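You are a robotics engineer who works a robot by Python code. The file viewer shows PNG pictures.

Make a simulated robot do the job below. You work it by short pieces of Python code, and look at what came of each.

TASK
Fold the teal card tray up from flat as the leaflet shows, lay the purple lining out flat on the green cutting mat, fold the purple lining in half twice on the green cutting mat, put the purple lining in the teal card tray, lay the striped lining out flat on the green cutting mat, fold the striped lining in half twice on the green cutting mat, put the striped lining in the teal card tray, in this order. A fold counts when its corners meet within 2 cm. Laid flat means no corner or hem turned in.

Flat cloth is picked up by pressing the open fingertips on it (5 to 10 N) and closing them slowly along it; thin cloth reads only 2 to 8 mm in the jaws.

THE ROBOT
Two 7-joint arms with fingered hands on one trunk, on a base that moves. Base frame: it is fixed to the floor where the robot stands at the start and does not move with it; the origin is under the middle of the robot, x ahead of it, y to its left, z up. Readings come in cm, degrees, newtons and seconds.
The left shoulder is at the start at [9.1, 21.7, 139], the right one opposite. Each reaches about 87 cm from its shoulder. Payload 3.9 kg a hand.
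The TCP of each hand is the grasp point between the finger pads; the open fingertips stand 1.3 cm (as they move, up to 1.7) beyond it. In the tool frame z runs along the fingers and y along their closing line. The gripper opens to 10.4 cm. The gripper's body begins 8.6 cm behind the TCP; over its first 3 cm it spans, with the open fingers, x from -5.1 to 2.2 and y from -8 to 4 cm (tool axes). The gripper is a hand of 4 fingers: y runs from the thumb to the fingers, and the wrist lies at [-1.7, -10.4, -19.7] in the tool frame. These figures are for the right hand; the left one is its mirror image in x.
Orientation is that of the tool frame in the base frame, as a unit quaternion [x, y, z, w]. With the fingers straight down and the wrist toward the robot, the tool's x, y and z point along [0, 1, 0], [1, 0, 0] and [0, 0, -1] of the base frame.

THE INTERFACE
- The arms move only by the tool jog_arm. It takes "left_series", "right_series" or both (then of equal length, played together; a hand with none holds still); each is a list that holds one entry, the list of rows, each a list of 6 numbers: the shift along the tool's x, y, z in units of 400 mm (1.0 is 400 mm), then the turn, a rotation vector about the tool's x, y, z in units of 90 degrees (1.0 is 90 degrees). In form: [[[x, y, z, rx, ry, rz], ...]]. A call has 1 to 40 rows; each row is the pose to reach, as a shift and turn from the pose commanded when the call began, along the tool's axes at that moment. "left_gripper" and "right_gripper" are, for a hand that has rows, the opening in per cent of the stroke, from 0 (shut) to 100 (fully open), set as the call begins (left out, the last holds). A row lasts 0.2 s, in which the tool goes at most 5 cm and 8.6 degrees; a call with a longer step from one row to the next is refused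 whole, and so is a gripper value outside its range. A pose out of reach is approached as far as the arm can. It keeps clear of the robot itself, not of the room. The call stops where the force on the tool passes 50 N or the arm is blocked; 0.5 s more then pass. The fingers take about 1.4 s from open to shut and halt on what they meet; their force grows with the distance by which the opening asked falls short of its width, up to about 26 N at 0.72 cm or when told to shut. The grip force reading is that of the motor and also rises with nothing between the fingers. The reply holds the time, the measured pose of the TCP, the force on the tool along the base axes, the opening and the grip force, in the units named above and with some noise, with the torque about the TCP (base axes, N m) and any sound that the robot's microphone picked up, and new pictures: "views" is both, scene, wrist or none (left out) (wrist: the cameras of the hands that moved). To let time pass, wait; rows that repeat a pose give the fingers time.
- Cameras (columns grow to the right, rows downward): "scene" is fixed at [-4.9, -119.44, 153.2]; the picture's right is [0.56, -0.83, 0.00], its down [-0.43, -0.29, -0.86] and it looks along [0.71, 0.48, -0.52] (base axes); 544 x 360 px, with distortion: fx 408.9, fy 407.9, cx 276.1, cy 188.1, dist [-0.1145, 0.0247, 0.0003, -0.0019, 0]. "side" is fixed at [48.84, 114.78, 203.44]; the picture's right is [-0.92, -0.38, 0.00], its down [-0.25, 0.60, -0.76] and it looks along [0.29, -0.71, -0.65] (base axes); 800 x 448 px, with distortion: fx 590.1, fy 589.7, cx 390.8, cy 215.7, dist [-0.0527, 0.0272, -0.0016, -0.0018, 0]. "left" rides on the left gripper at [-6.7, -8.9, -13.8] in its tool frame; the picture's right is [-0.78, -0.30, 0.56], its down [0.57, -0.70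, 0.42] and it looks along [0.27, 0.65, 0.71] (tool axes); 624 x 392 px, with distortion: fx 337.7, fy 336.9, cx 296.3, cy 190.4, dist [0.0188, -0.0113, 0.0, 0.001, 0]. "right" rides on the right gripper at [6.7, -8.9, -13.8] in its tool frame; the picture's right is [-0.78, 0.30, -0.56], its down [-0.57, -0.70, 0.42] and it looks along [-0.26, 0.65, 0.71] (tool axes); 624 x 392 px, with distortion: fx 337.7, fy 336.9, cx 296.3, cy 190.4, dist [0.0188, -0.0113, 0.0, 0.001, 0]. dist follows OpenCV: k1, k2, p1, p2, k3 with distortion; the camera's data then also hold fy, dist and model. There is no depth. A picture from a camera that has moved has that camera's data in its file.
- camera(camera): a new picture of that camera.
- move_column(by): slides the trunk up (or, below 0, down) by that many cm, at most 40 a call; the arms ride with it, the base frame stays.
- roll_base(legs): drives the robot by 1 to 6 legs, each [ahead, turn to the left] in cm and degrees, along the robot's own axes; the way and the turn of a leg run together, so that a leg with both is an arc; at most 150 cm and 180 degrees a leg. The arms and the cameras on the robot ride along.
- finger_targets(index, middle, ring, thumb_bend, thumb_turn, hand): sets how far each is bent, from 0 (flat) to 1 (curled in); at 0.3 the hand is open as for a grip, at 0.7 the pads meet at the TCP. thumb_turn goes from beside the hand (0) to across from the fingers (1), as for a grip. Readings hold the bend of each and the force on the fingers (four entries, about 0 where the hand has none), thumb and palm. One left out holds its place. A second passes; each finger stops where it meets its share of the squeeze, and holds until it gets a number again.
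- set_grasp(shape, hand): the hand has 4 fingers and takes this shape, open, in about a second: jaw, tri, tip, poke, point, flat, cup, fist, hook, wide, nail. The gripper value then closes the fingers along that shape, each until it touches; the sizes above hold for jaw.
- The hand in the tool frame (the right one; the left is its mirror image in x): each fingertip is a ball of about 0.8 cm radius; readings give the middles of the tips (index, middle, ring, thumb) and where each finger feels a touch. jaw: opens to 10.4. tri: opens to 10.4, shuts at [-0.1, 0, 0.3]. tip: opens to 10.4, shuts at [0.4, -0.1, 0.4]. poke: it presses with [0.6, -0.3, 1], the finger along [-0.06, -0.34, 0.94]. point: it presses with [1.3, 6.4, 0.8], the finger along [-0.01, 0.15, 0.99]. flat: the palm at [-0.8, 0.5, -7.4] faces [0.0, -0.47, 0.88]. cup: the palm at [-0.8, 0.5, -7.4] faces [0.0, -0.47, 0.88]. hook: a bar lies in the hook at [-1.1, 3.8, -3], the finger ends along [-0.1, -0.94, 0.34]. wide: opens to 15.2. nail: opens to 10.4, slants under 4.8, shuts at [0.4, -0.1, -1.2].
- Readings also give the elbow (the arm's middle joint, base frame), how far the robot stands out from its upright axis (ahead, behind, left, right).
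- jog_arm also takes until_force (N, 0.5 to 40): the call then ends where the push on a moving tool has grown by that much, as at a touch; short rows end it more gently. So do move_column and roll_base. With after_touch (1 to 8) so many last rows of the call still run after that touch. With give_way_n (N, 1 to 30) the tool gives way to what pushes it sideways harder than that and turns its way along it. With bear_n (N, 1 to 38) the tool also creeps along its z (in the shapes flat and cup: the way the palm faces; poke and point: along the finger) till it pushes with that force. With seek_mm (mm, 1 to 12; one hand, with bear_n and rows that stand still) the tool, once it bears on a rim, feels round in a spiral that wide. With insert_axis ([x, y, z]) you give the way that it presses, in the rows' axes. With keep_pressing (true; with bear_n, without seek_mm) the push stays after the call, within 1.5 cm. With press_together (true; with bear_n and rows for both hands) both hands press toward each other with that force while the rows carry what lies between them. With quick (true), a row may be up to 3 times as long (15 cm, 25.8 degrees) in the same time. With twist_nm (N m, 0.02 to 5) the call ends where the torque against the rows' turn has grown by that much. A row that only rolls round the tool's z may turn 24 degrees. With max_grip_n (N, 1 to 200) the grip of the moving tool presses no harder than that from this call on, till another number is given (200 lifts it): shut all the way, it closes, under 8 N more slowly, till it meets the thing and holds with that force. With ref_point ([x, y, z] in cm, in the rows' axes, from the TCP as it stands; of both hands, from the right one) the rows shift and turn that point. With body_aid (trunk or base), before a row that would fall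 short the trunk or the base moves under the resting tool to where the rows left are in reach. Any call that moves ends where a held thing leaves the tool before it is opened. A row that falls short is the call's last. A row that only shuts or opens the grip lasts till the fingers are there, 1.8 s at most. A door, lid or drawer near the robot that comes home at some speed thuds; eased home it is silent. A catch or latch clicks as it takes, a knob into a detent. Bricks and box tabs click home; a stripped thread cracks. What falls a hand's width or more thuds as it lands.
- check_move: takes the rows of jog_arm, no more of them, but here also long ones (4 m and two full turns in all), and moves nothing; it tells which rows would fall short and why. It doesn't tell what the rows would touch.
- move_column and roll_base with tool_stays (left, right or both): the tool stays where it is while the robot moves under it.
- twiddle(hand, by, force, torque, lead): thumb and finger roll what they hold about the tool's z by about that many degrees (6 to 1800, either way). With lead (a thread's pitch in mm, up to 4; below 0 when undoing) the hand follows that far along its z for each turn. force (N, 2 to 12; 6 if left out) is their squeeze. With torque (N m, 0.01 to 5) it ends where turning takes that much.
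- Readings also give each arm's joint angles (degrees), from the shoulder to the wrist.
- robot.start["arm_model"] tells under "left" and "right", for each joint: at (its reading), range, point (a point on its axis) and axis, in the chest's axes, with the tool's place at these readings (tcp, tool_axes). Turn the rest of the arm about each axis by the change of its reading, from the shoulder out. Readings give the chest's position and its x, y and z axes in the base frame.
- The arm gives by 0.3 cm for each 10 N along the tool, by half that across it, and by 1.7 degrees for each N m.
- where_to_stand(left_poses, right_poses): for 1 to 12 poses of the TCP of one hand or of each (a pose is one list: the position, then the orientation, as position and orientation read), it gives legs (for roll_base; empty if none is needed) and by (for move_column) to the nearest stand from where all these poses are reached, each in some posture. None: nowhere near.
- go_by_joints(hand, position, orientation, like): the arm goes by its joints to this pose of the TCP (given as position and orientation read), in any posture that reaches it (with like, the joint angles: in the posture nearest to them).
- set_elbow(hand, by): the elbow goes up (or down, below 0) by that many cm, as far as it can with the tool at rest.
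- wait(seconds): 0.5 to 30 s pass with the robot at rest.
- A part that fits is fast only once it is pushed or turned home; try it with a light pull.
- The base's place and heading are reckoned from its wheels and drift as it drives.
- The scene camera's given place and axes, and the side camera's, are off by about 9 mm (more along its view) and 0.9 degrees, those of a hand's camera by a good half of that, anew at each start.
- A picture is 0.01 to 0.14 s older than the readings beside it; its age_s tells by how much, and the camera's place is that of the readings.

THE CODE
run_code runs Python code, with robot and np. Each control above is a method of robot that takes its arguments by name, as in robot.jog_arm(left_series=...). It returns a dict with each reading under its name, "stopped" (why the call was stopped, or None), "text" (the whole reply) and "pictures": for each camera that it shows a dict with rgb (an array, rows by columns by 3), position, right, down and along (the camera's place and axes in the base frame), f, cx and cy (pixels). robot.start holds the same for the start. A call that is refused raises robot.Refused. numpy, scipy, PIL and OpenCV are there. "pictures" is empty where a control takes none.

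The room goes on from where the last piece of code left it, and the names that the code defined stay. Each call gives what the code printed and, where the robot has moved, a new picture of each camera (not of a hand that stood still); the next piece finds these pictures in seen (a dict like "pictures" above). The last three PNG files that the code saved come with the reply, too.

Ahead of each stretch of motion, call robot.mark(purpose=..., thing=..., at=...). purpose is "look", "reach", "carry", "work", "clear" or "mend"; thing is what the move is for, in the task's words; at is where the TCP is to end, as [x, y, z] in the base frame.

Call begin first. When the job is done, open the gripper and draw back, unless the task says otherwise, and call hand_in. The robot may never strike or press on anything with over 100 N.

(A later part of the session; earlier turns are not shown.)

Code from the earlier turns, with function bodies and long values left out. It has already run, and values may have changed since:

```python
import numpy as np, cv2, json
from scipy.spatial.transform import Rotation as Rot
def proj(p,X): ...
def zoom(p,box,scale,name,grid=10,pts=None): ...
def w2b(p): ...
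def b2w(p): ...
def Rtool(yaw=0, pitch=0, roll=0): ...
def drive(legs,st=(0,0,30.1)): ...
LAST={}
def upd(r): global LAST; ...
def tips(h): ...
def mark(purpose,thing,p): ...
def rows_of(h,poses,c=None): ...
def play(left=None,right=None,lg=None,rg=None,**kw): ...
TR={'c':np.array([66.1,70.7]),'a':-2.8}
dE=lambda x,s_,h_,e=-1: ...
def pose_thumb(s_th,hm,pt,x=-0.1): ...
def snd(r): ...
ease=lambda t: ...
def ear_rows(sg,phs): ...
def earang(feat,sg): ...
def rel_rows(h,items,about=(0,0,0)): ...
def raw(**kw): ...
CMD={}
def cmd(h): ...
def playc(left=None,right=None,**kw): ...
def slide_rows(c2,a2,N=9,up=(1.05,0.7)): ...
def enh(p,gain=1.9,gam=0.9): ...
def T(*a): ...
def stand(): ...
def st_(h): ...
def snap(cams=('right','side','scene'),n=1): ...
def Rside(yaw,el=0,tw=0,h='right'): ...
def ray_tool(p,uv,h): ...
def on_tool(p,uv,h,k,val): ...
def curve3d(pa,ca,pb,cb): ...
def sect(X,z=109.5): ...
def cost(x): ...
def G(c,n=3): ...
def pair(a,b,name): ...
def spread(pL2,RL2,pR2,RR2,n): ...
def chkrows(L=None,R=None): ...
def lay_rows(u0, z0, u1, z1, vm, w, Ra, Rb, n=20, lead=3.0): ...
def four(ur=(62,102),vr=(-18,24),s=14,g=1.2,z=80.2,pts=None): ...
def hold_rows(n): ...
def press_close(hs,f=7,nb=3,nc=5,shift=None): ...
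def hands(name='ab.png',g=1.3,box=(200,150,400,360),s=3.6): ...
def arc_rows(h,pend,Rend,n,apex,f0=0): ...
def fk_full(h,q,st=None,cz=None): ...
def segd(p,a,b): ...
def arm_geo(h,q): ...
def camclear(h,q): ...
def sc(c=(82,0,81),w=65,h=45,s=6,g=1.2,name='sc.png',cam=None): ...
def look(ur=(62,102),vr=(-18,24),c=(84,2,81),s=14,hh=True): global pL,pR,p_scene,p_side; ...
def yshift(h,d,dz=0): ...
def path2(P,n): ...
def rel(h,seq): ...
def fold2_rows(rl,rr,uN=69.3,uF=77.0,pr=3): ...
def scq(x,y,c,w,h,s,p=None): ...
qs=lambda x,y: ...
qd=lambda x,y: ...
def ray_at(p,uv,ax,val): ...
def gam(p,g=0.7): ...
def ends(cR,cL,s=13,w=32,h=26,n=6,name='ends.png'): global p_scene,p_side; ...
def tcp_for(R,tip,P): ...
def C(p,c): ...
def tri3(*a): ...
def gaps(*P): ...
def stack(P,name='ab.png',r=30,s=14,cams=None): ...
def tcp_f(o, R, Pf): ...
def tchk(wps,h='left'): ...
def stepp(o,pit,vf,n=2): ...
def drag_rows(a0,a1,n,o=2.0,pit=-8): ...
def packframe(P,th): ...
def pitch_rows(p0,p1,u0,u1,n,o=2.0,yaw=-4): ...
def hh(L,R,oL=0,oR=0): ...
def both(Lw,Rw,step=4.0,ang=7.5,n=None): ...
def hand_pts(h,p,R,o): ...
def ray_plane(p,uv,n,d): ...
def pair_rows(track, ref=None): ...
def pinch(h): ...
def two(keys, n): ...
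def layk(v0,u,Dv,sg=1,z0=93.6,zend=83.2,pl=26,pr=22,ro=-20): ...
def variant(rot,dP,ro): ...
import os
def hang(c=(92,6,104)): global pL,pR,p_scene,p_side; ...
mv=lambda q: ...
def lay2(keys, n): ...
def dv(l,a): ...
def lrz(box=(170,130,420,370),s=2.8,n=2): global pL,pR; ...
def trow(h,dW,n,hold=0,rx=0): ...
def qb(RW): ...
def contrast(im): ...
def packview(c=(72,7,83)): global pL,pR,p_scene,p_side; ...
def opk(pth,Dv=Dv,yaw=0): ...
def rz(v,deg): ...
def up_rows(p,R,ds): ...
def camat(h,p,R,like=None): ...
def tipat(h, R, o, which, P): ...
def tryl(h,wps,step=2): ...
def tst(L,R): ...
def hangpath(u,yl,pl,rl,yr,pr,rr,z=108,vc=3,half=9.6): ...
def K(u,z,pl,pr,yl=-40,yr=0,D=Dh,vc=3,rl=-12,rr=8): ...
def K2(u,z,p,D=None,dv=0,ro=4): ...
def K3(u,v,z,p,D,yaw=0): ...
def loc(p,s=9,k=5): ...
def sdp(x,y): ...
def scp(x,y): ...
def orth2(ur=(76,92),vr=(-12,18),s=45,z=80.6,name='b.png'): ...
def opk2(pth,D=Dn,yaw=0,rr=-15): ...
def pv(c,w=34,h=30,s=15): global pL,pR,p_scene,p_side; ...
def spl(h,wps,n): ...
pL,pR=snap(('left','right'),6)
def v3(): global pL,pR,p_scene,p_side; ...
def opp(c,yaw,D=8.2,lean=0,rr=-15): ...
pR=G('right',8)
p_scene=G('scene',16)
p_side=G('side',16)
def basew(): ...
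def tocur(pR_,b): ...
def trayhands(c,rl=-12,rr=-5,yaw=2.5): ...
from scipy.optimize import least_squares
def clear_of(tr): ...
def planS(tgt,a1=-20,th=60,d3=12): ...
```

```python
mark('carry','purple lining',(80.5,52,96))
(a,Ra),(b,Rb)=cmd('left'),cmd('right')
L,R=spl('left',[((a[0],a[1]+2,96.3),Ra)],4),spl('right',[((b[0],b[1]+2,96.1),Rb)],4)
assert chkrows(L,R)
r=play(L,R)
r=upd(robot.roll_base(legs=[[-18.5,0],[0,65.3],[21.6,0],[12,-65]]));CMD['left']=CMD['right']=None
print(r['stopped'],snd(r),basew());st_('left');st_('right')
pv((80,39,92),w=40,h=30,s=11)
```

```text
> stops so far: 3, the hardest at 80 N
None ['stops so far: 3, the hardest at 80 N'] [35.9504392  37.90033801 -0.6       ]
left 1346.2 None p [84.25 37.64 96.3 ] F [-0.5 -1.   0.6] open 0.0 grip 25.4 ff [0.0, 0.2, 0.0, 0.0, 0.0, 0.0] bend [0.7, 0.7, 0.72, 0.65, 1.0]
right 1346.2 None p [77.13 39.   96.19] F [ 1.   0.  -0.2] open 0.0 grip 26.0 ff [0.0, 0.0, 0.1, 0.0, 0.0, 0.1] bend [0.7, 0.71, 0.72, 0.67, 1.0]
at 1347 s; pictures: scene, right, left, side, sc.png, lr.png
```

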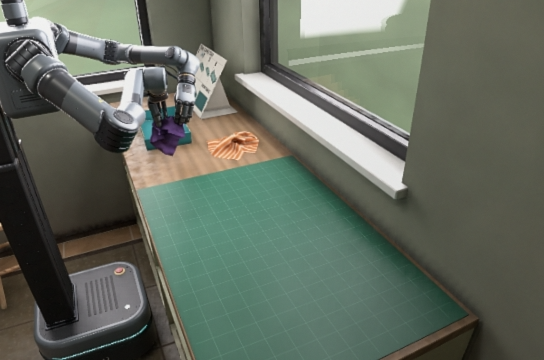

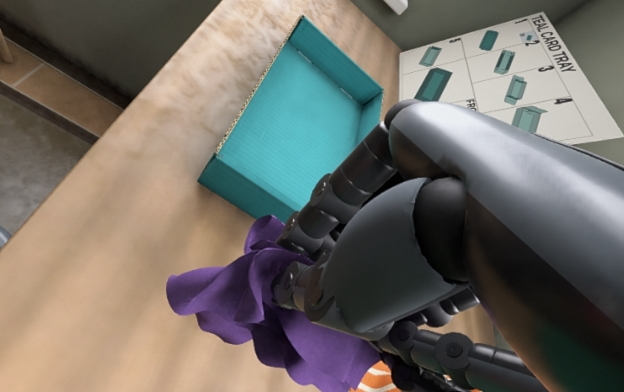

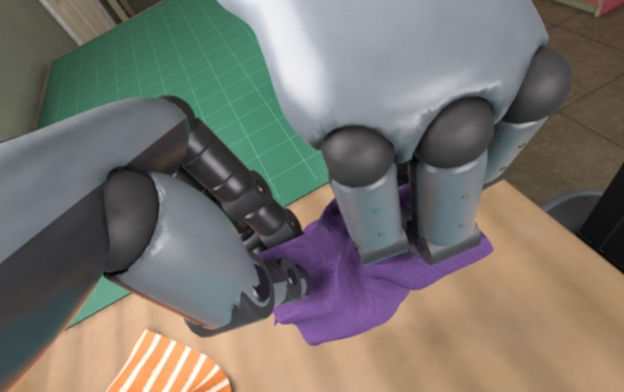

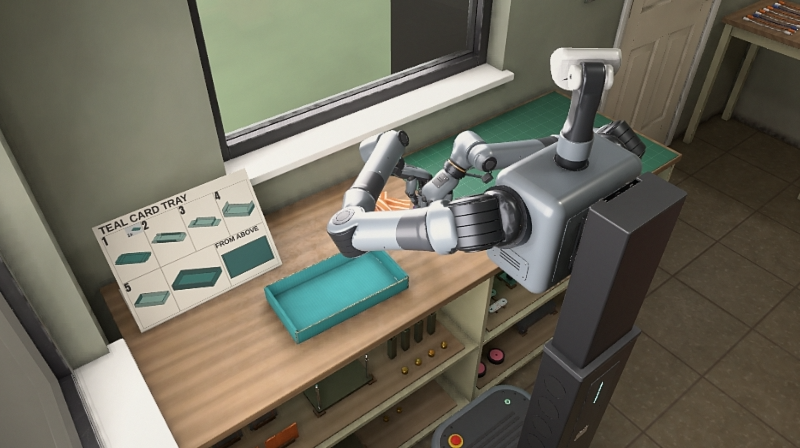

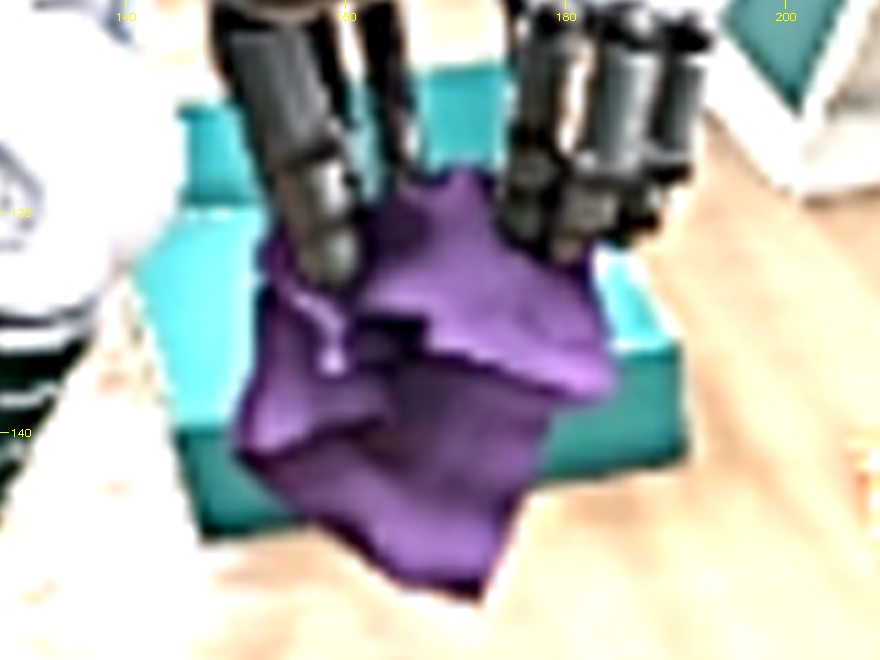

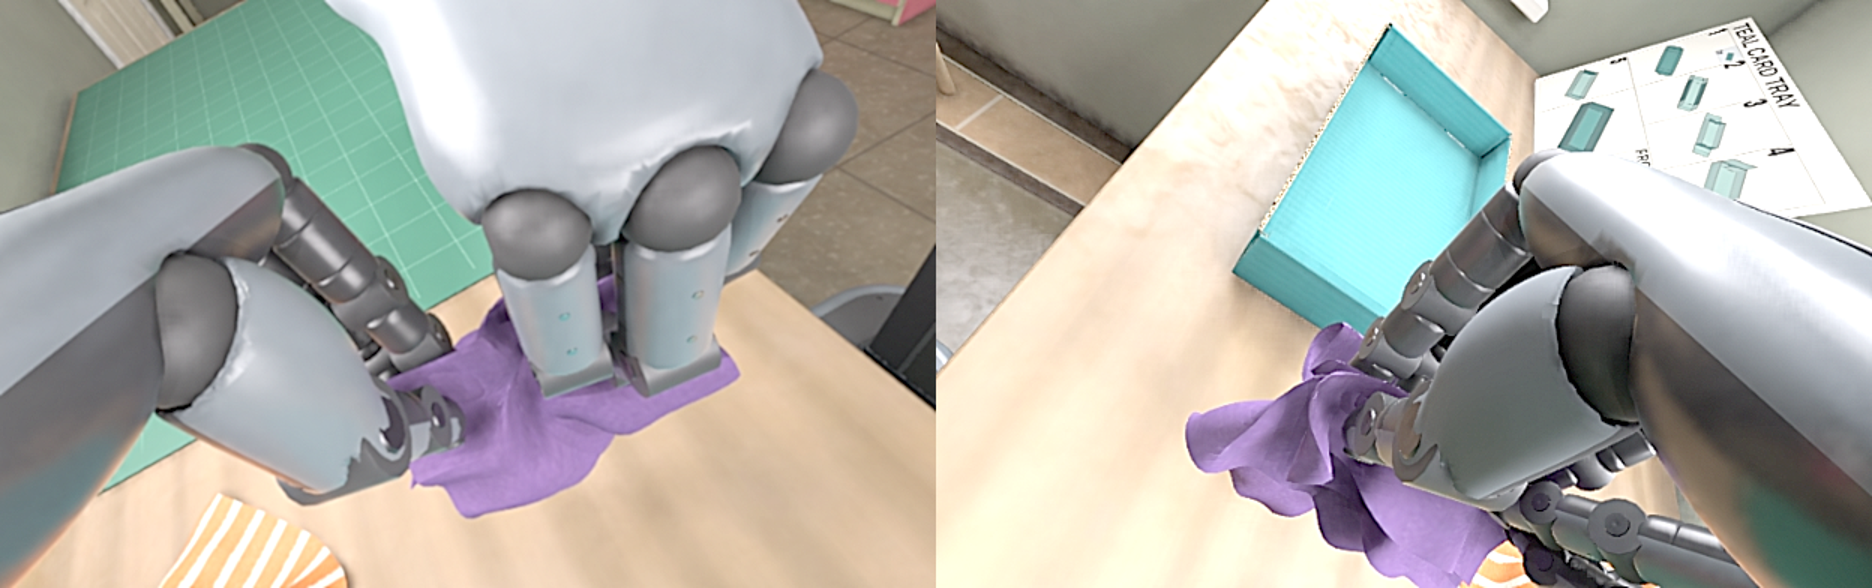

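```python
print('tip',ray_at(p_scene,(172,155),1,38),ray_at(p_scene,(172,155),1,35),ray_at(p_scene,(172,155),1,41))
print('near low corner',T((p_scene,(150.5,141)),(pR,(168,283))))
print('top far corner',ray_at(p_scene,(184,136),1,34))
print('tray',ray_at(pR,(198,181),2,80),ray_at(pR,(215,154),2,84.9),ray_at(pR,(303,16),2,84.9),ray_at(pR,(383,90),2,84.9))
print('tray fixed',ray_at(p_scene,(147,150),2,80),ray_at(p_scene,(191,142.5),2,80),ray_at(p_side,(408,278),2,84.9),ray_at(p_side,(297,331),2,84.9),ray_at(p_side,(265,286),2,84.9))
print(TR if 'TR' in globals() else None)
zoom(gam(enh(pR,1.6),.55),(150,190,400,392),4.4,'a_.png',20);zoom(gam(enh(pL,1.3),.6),(240,160,520,360),3,'b_.png',20);pair('a_.png','b_.png','b.png');os.remove('a_.png');os.remove('b_.png')
p_scene=G('scene',16);zoom(gam(enh(p_scene,1.6),.7),(140,105,195,160),16,'sc.png',10)
```

```text
tip [79.8 38.  82.2] [79.2 35.  83.7] [80.3 41.  80.7]
near low corner (array([72.7, 37.4, 90. ]), array([[ 0.5, -0.2],
       [-3.4, -1.4]]))
top far corner [84.5 34.  90.8]
tray [73.3 51.6 80. ] [72.9 51.7 84.9] [75.7 86.2 84.9] [94.2 85.2 84.9]
tray fixed [72.3 51.8 80. ] [90.6 50.4 80. ] [71.4 52.4 84.9] [74.2 86.  84.9] [92.7 85.  84.9]
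{'c': array([82.2, 68.7]), 'a': -3.9}
at 1347 s; pictures: b.png, sc.png
```

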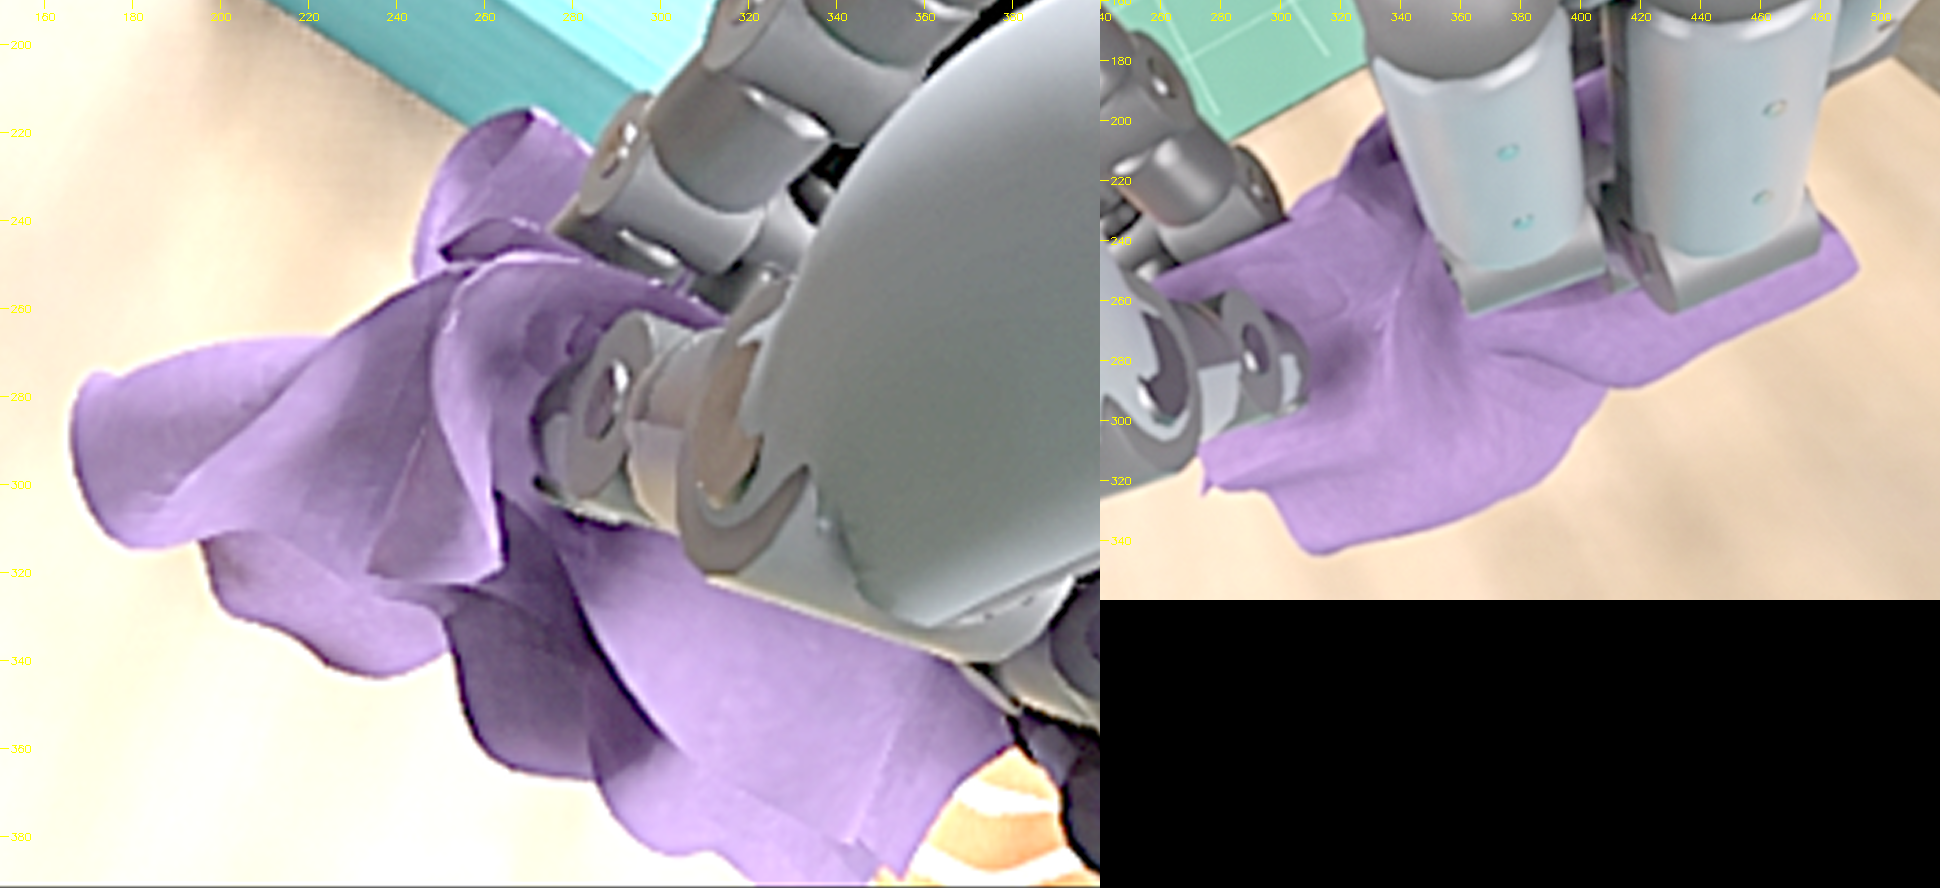

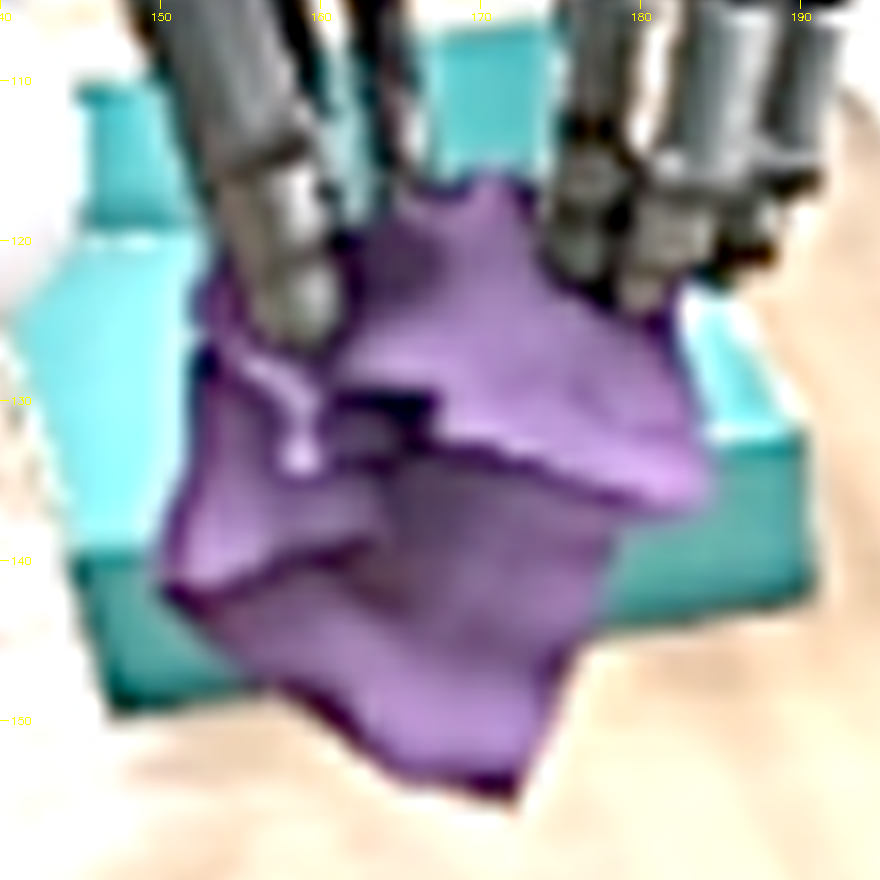

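```python
for v in (32,34,36,38,40,42,44):
    P=ray_at(p_scene,(172.3,155),1,v);print(P,np.round(proj(pR,w2b(P+[1,0.2,0]))),np.round(proj(pL,w2b(P+[1,0.2,0]))))
for v in (32,35,38,41):
    P=ray_at(p_scene,(165,153.3),1,v);print(P,np.round(proj(pR,w2b(P+[1,0.2,0]))))
print('thumb check',np.round(proj(p_scene,w2b(tips('right')[3])),1),np.round(proj(p_scene,w2b(tips('left')[1])),1))
def TH(c,rl=-17,rr=-2,yaw=2,D=3.55):
    Rz=Rot.from_euler('z',yaw,degrees=True);c=np.array(c,float)
    return (c+Rz.apply((D,-0.66,0.1)),Rtool(-96+yaw,0.5,rl)),(c+Rz.apply((-D,0.66,0)),Rtool(84+yaw,1.2,rr))
ks=[TH((83,41,100.5)),TH((88.5,53,100.8)),TH((89.5,54.5,96)),TH((85,59,90),-14,-4),TH((82,62,82),-12,-5)]
L,R=both([k[0] for k in ks],[k[1] for k in ks]);tst(L,R)
```

```text
[78.8 32.  85.1] [[207. 421.]] [[349. 237.]]
[79.2 34.  84.1] [[216. 388.]] [[359. 262.]]
[79.5 36.  83.1] [[223. 360.]] [[370. 288.]]
[79.9 38.  82.2] [[230. 336.]] [[381. 315.]]
[80.2 40.  81.2] [[235. 315.]] [[393. 343.]]
[80.6 42.  80.2] [[240. 298.]] [[405. 373.]]
[80.9 44.  79.2] [[244. 282.]] [[419. 403.]]
[76.3 32.  86.4] [[178. 411.]]
[76.7 35.  85. ] [[195. 360.]]
[77.2 38.  83.5] [[208. 322.]]
[77.7 41.  82.1] [[219. 291.]]
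thumb check [[160.2 123.9]] [[182.  121.2]]
11 [] (2.2, 26, 18) 7.3
at 1347 s; pictures: scene, side
```

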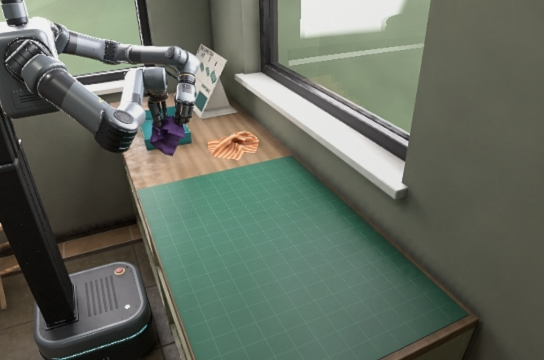

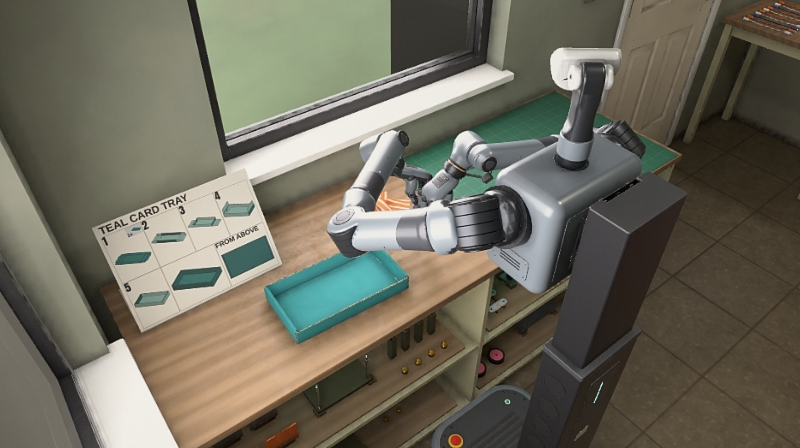

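```python
mark('carry','purple lining',(89,54.4,95.2))
ks=[TH((81.8,41,100.3)),TH((87.8,52.8,100.3)),TH((88.8,54.4,95.2))]
L,R=spl('left',[k[0] for k in ks],13),spl('right',[k[1] for k in ks],13)
assert chkrows(L,R)
r=play(L,R);print(r['stopped']);st_('left');st_('right')
pv((86,55,88),w=34,h=28,s=14)
```

```text
> stops so far: 3, the hardest at 80 N
None
left 1351.0 None p [92.4  53.85 95.25] F [-0.1  0.1  0.5] open 0.0 grip 25.9 ff [0.1, 0.0, 0.1, 0.0, 0.0, 0.0] bend [0.7, 0.7, 0.72, 0.65, 1.0]
right 1351.0 None p [85.39 55.02 95.27] F [-0.8  0.1 -0.5] open 0.0 grip 26.1 ff [0.0, 0.0, 0.0, 0.1, 0.0, 0.0] bend [0.7, 0.71, 0.72, 0.67, 1.0]
at 1351 s; pictures: scene, right, left, side, sc.png, lr.png
```

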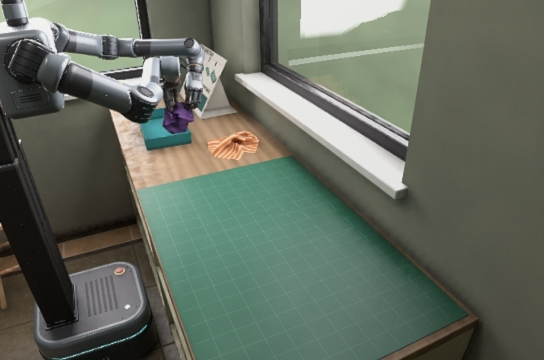

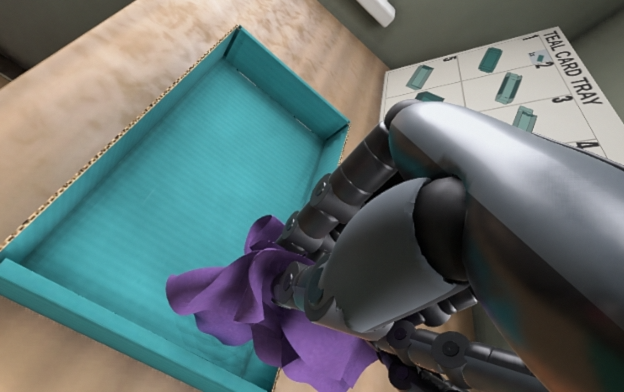

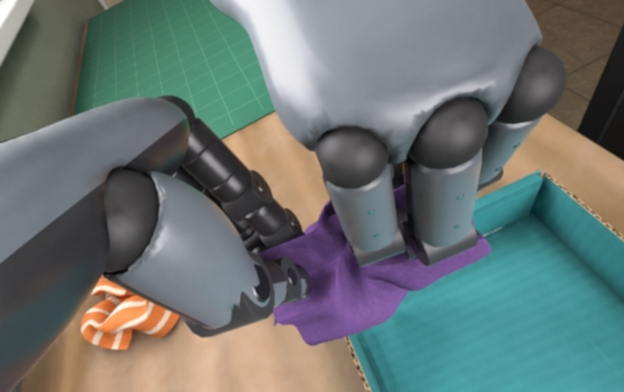

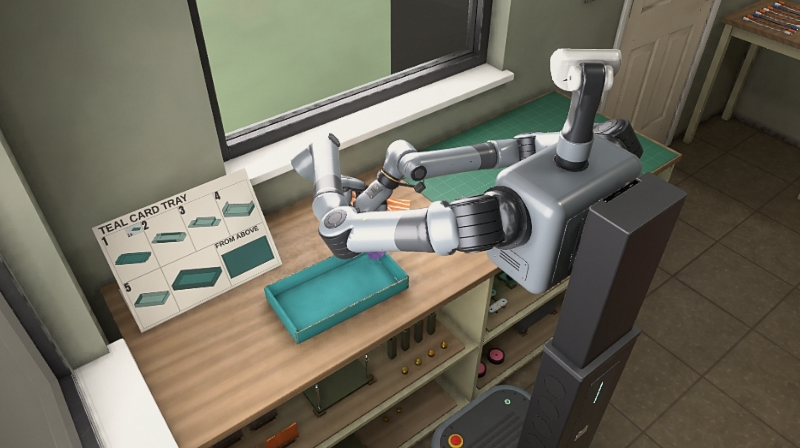

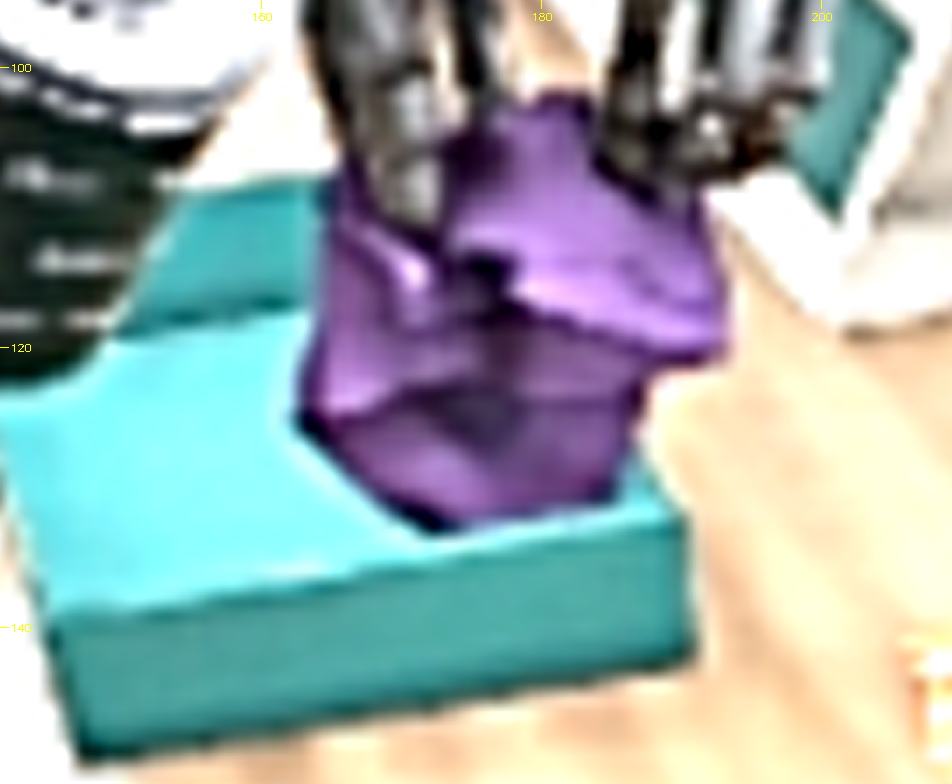

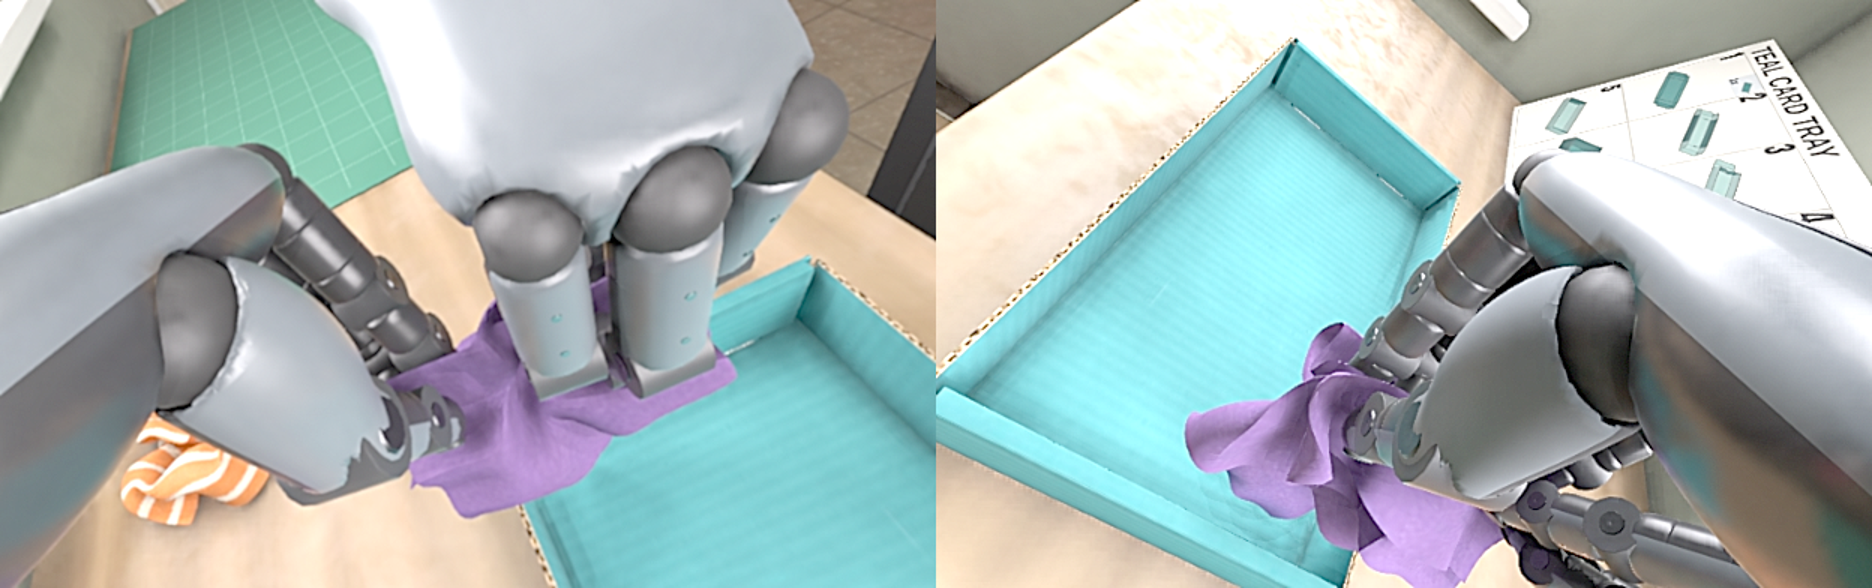

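```python
print('tray',ray_at(pR,(238,26),2,84.9),ray_at(pR,(349,122),2,84.9),ray_at(pR,(1,252),2,84.9),ray_at(pR,(279,372),2,84.9),ray_at(pR,(26,265),2,80.3),ray_at(pL,(540,172),2,84.9),ray_at(pL,(533,214),2,80.3),ray_at(pL,(372,391),2,84.9))
mark('carry','purple lining',(84.2,60.3,88.8))
ks=[TH((88.3,55.0,94.0)),TH((86.5,57.3,92.2)),TH((84.2,60.3,88.8),-15,-3)]
L,R=spl('left',[k[0] for k in ks],9),spl('right',[k[1] for k in ks],9)
assert chkrows(L,R)
r=play(L,R);print(r['stopped']);st_('left');st_('right')
pv((84,60,86),w=34,h=28,s=14)
zoom(gam(enh(pR,1.6),.55),(150,190,400,392),5,'b.png',20)
```

```text
tray [75.6 85.9 84.9] [94.2 85.  84.9] [73.2 52.5 84.9] [92.3 52.5 84.9] [74.  53.5 80.3] [72.7 51.7 84.9] [73.1 52.7 80.3] [92.  59.3 84.9]
  > stops so far: 3, the hardest at 80 N
None
left 1353.5 None p [87.85 59.86 88.83] F [-0.6  0.1  0.8] open 0.0 grip 25.6 ff [0.0, 0.1, 0.0, 0.0, 0.0, 0.1] bend [0.7, 0.7, 0.72, 0.65, 1.0]
right 1353.5 None p [80.52 61.   88.69] F [-0.   1.6  0. ] open 0.0 grip 25.7 ff [0.1, 0.1, 0.0, 0.0, 0.1, 0.0] bend [0.7, 0.71, 0.72, 0.67, 1.0]
at 1354 s; pictures: scene, right, left, side, sc.png, lr.png, b.png
```

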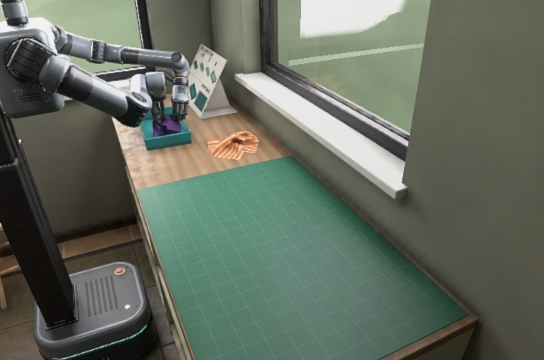

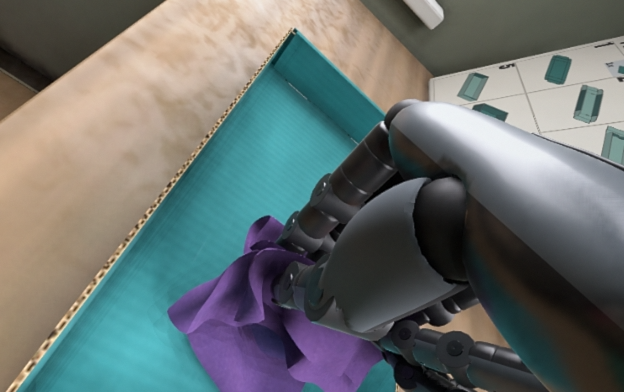

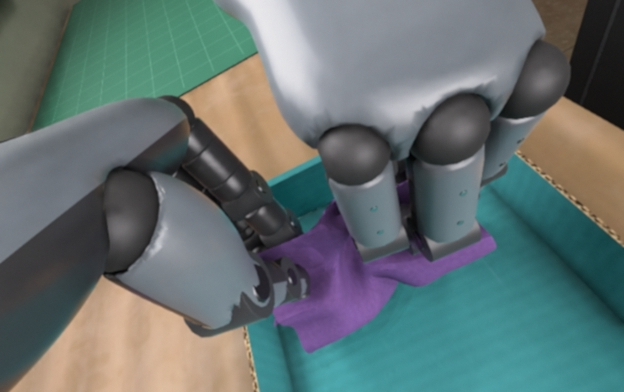

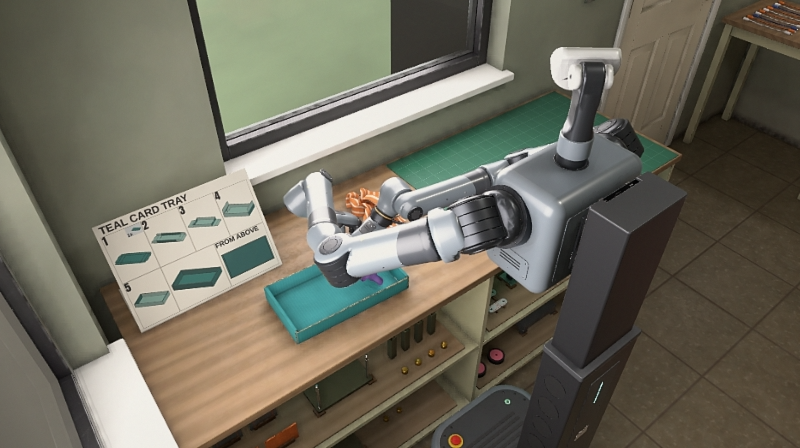

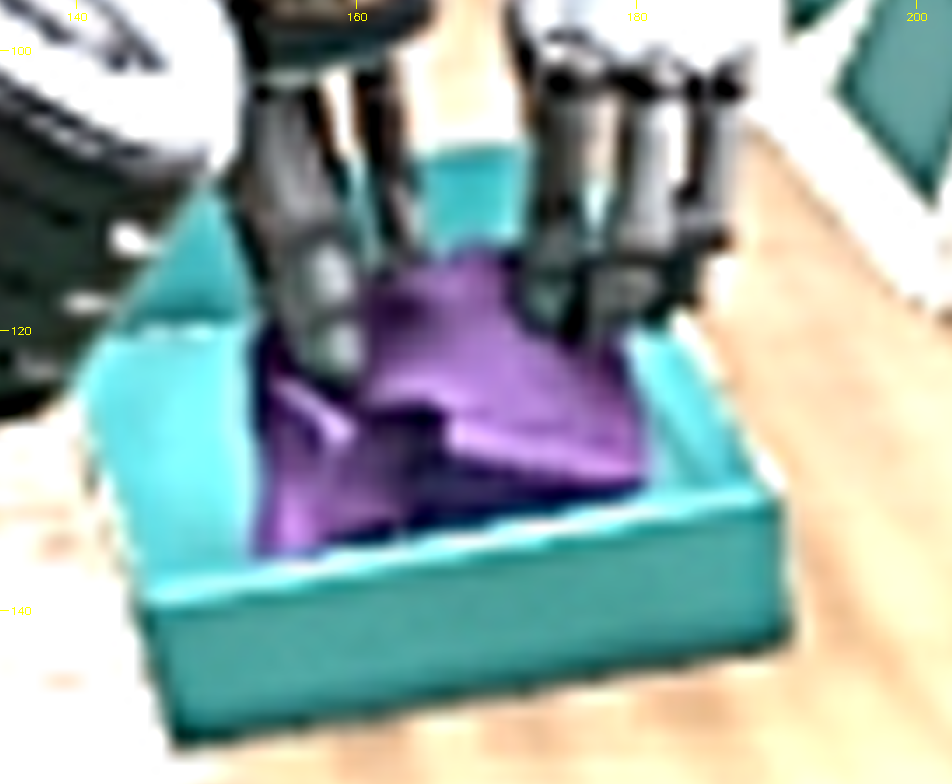

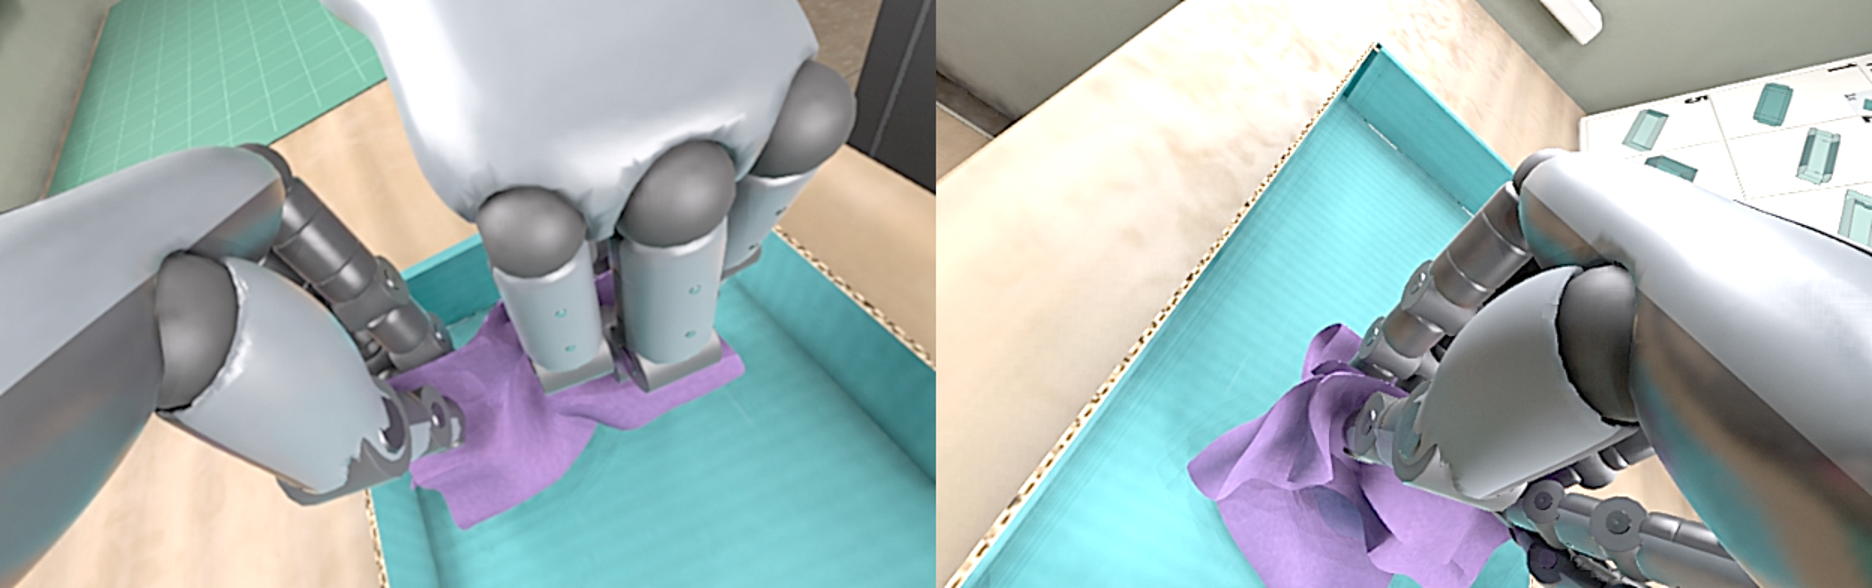

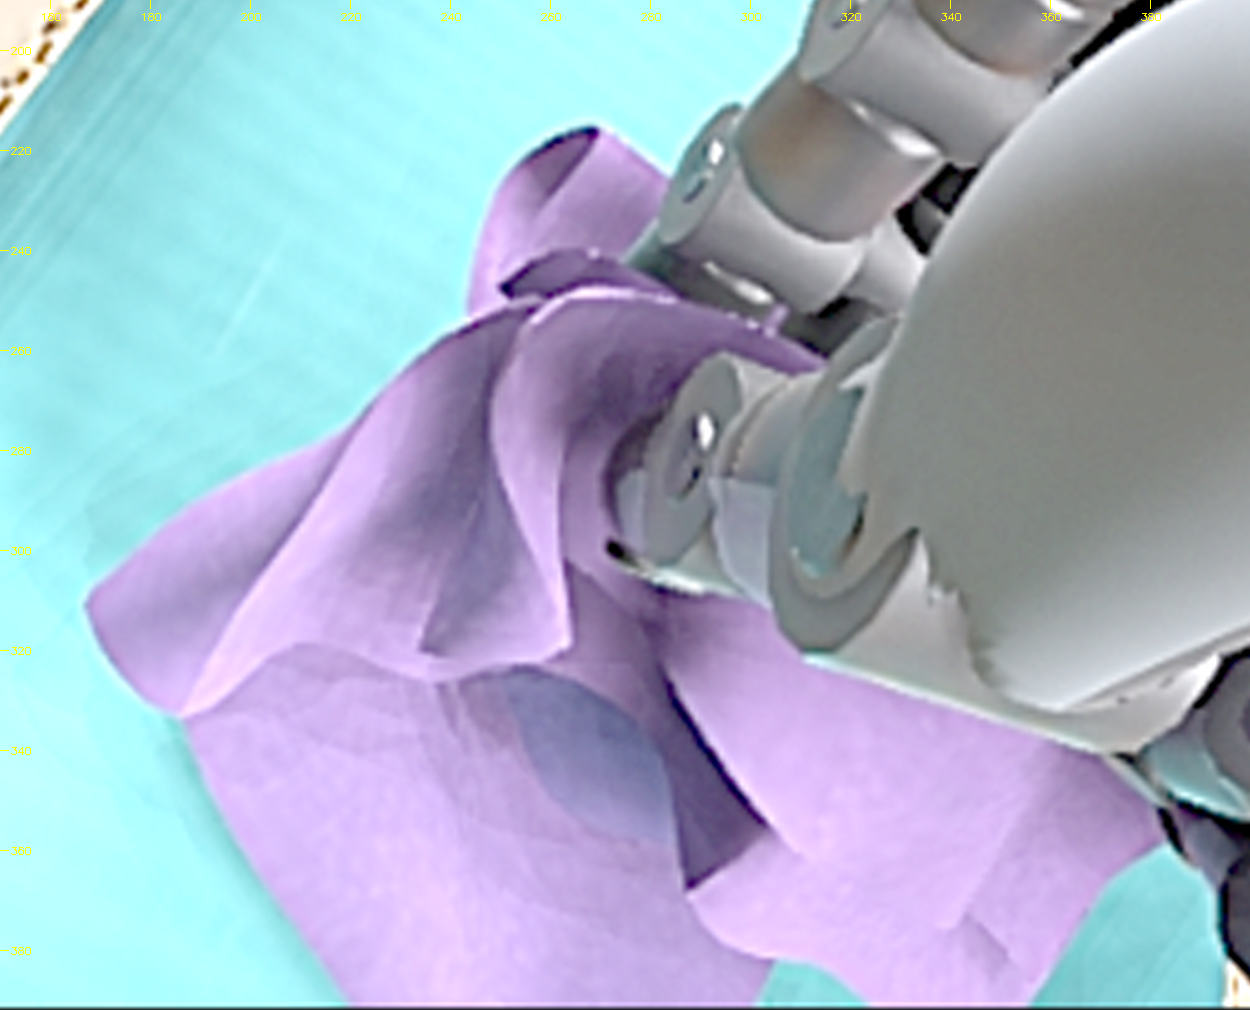

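```python
for uv in [(187,333),(220,391),(305,382),(301,391),(167,310)]: print(uv,ray_at(pR,uv,2,80.5))
mark('carry','purple lining',(82.6,64,83.8))
ks=[TH((83.2,62.3,86.2),-13,-3,D=3.65),TH((82.6,64.0,83.8),-11,-4,D=3.8)]
L,R=spl('left',[k[0] for k in ks],7),spl('right',[k[1] for k in ks],7)
assert chkrows(L,R);print(min(hh(L,R)))
r=play(L,R);print(r['stopped']);st_('left');st_('right')
def v4(c=(83,62,83)):
    global pL,pR,p_side,p_scene
    pL,pR,p_side,p_scene=snap(('left','right','side','scene'),6)
    zoom(gam(enh(pR,1.6),.6),(150,150,420,392),3.8,'a_.png',20);zoom(gam(enh(pL,1.3),.65),(230,130,560,392),3,'b_.png',20);pair('a_.png','b_.png','b.png');os.remove('a_.png');os.remove('b_.png')
    sc(c,w=30,h=24,s=13,g=1.5,name='a_.png');sc(c,w=40,h=32,s=9.75,g=1.4,name='b_.png',cam=p_side);pair('a_.png','b_.png','a.png');os.remove('a_.png');os.remove('b_.png')
v4()
```

```text
(187, 333) [79.2 57.4 80.5]
(220, 391) [82.5 55.3 80.5]
(305, 382) [88.4 57.7 80.5]
(301, 391) [88.3 57.  80.5]
(167, 310) [77.5 58.1 80.5]
(2.3, 27, 19)
  > stops so far: 3, the hardest at 80 N
None
left 1355.5 None p [86.35 63.38 83.92] F [-1.4 -1.4  1.1] open 0.0 grip 26.1 ff [0.0, 0.0, 0.0, 0.0, 0.0, 0.1] bend [0.7, 0.7, 0.72, 0.65, 1.0]
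right 1355.5 None p [79.   64.25 83.74] F [ 0.2  0.7 -1. ] open 0.0 grip 25.8 ff [0.0, 0.1, 0.1, 0.1, 0.0, 0.0] bend [0.7, 0.71, 0.71, 0.67, 1.0]
at 1356 s; pictures: scene, right, left, side, a.png
```

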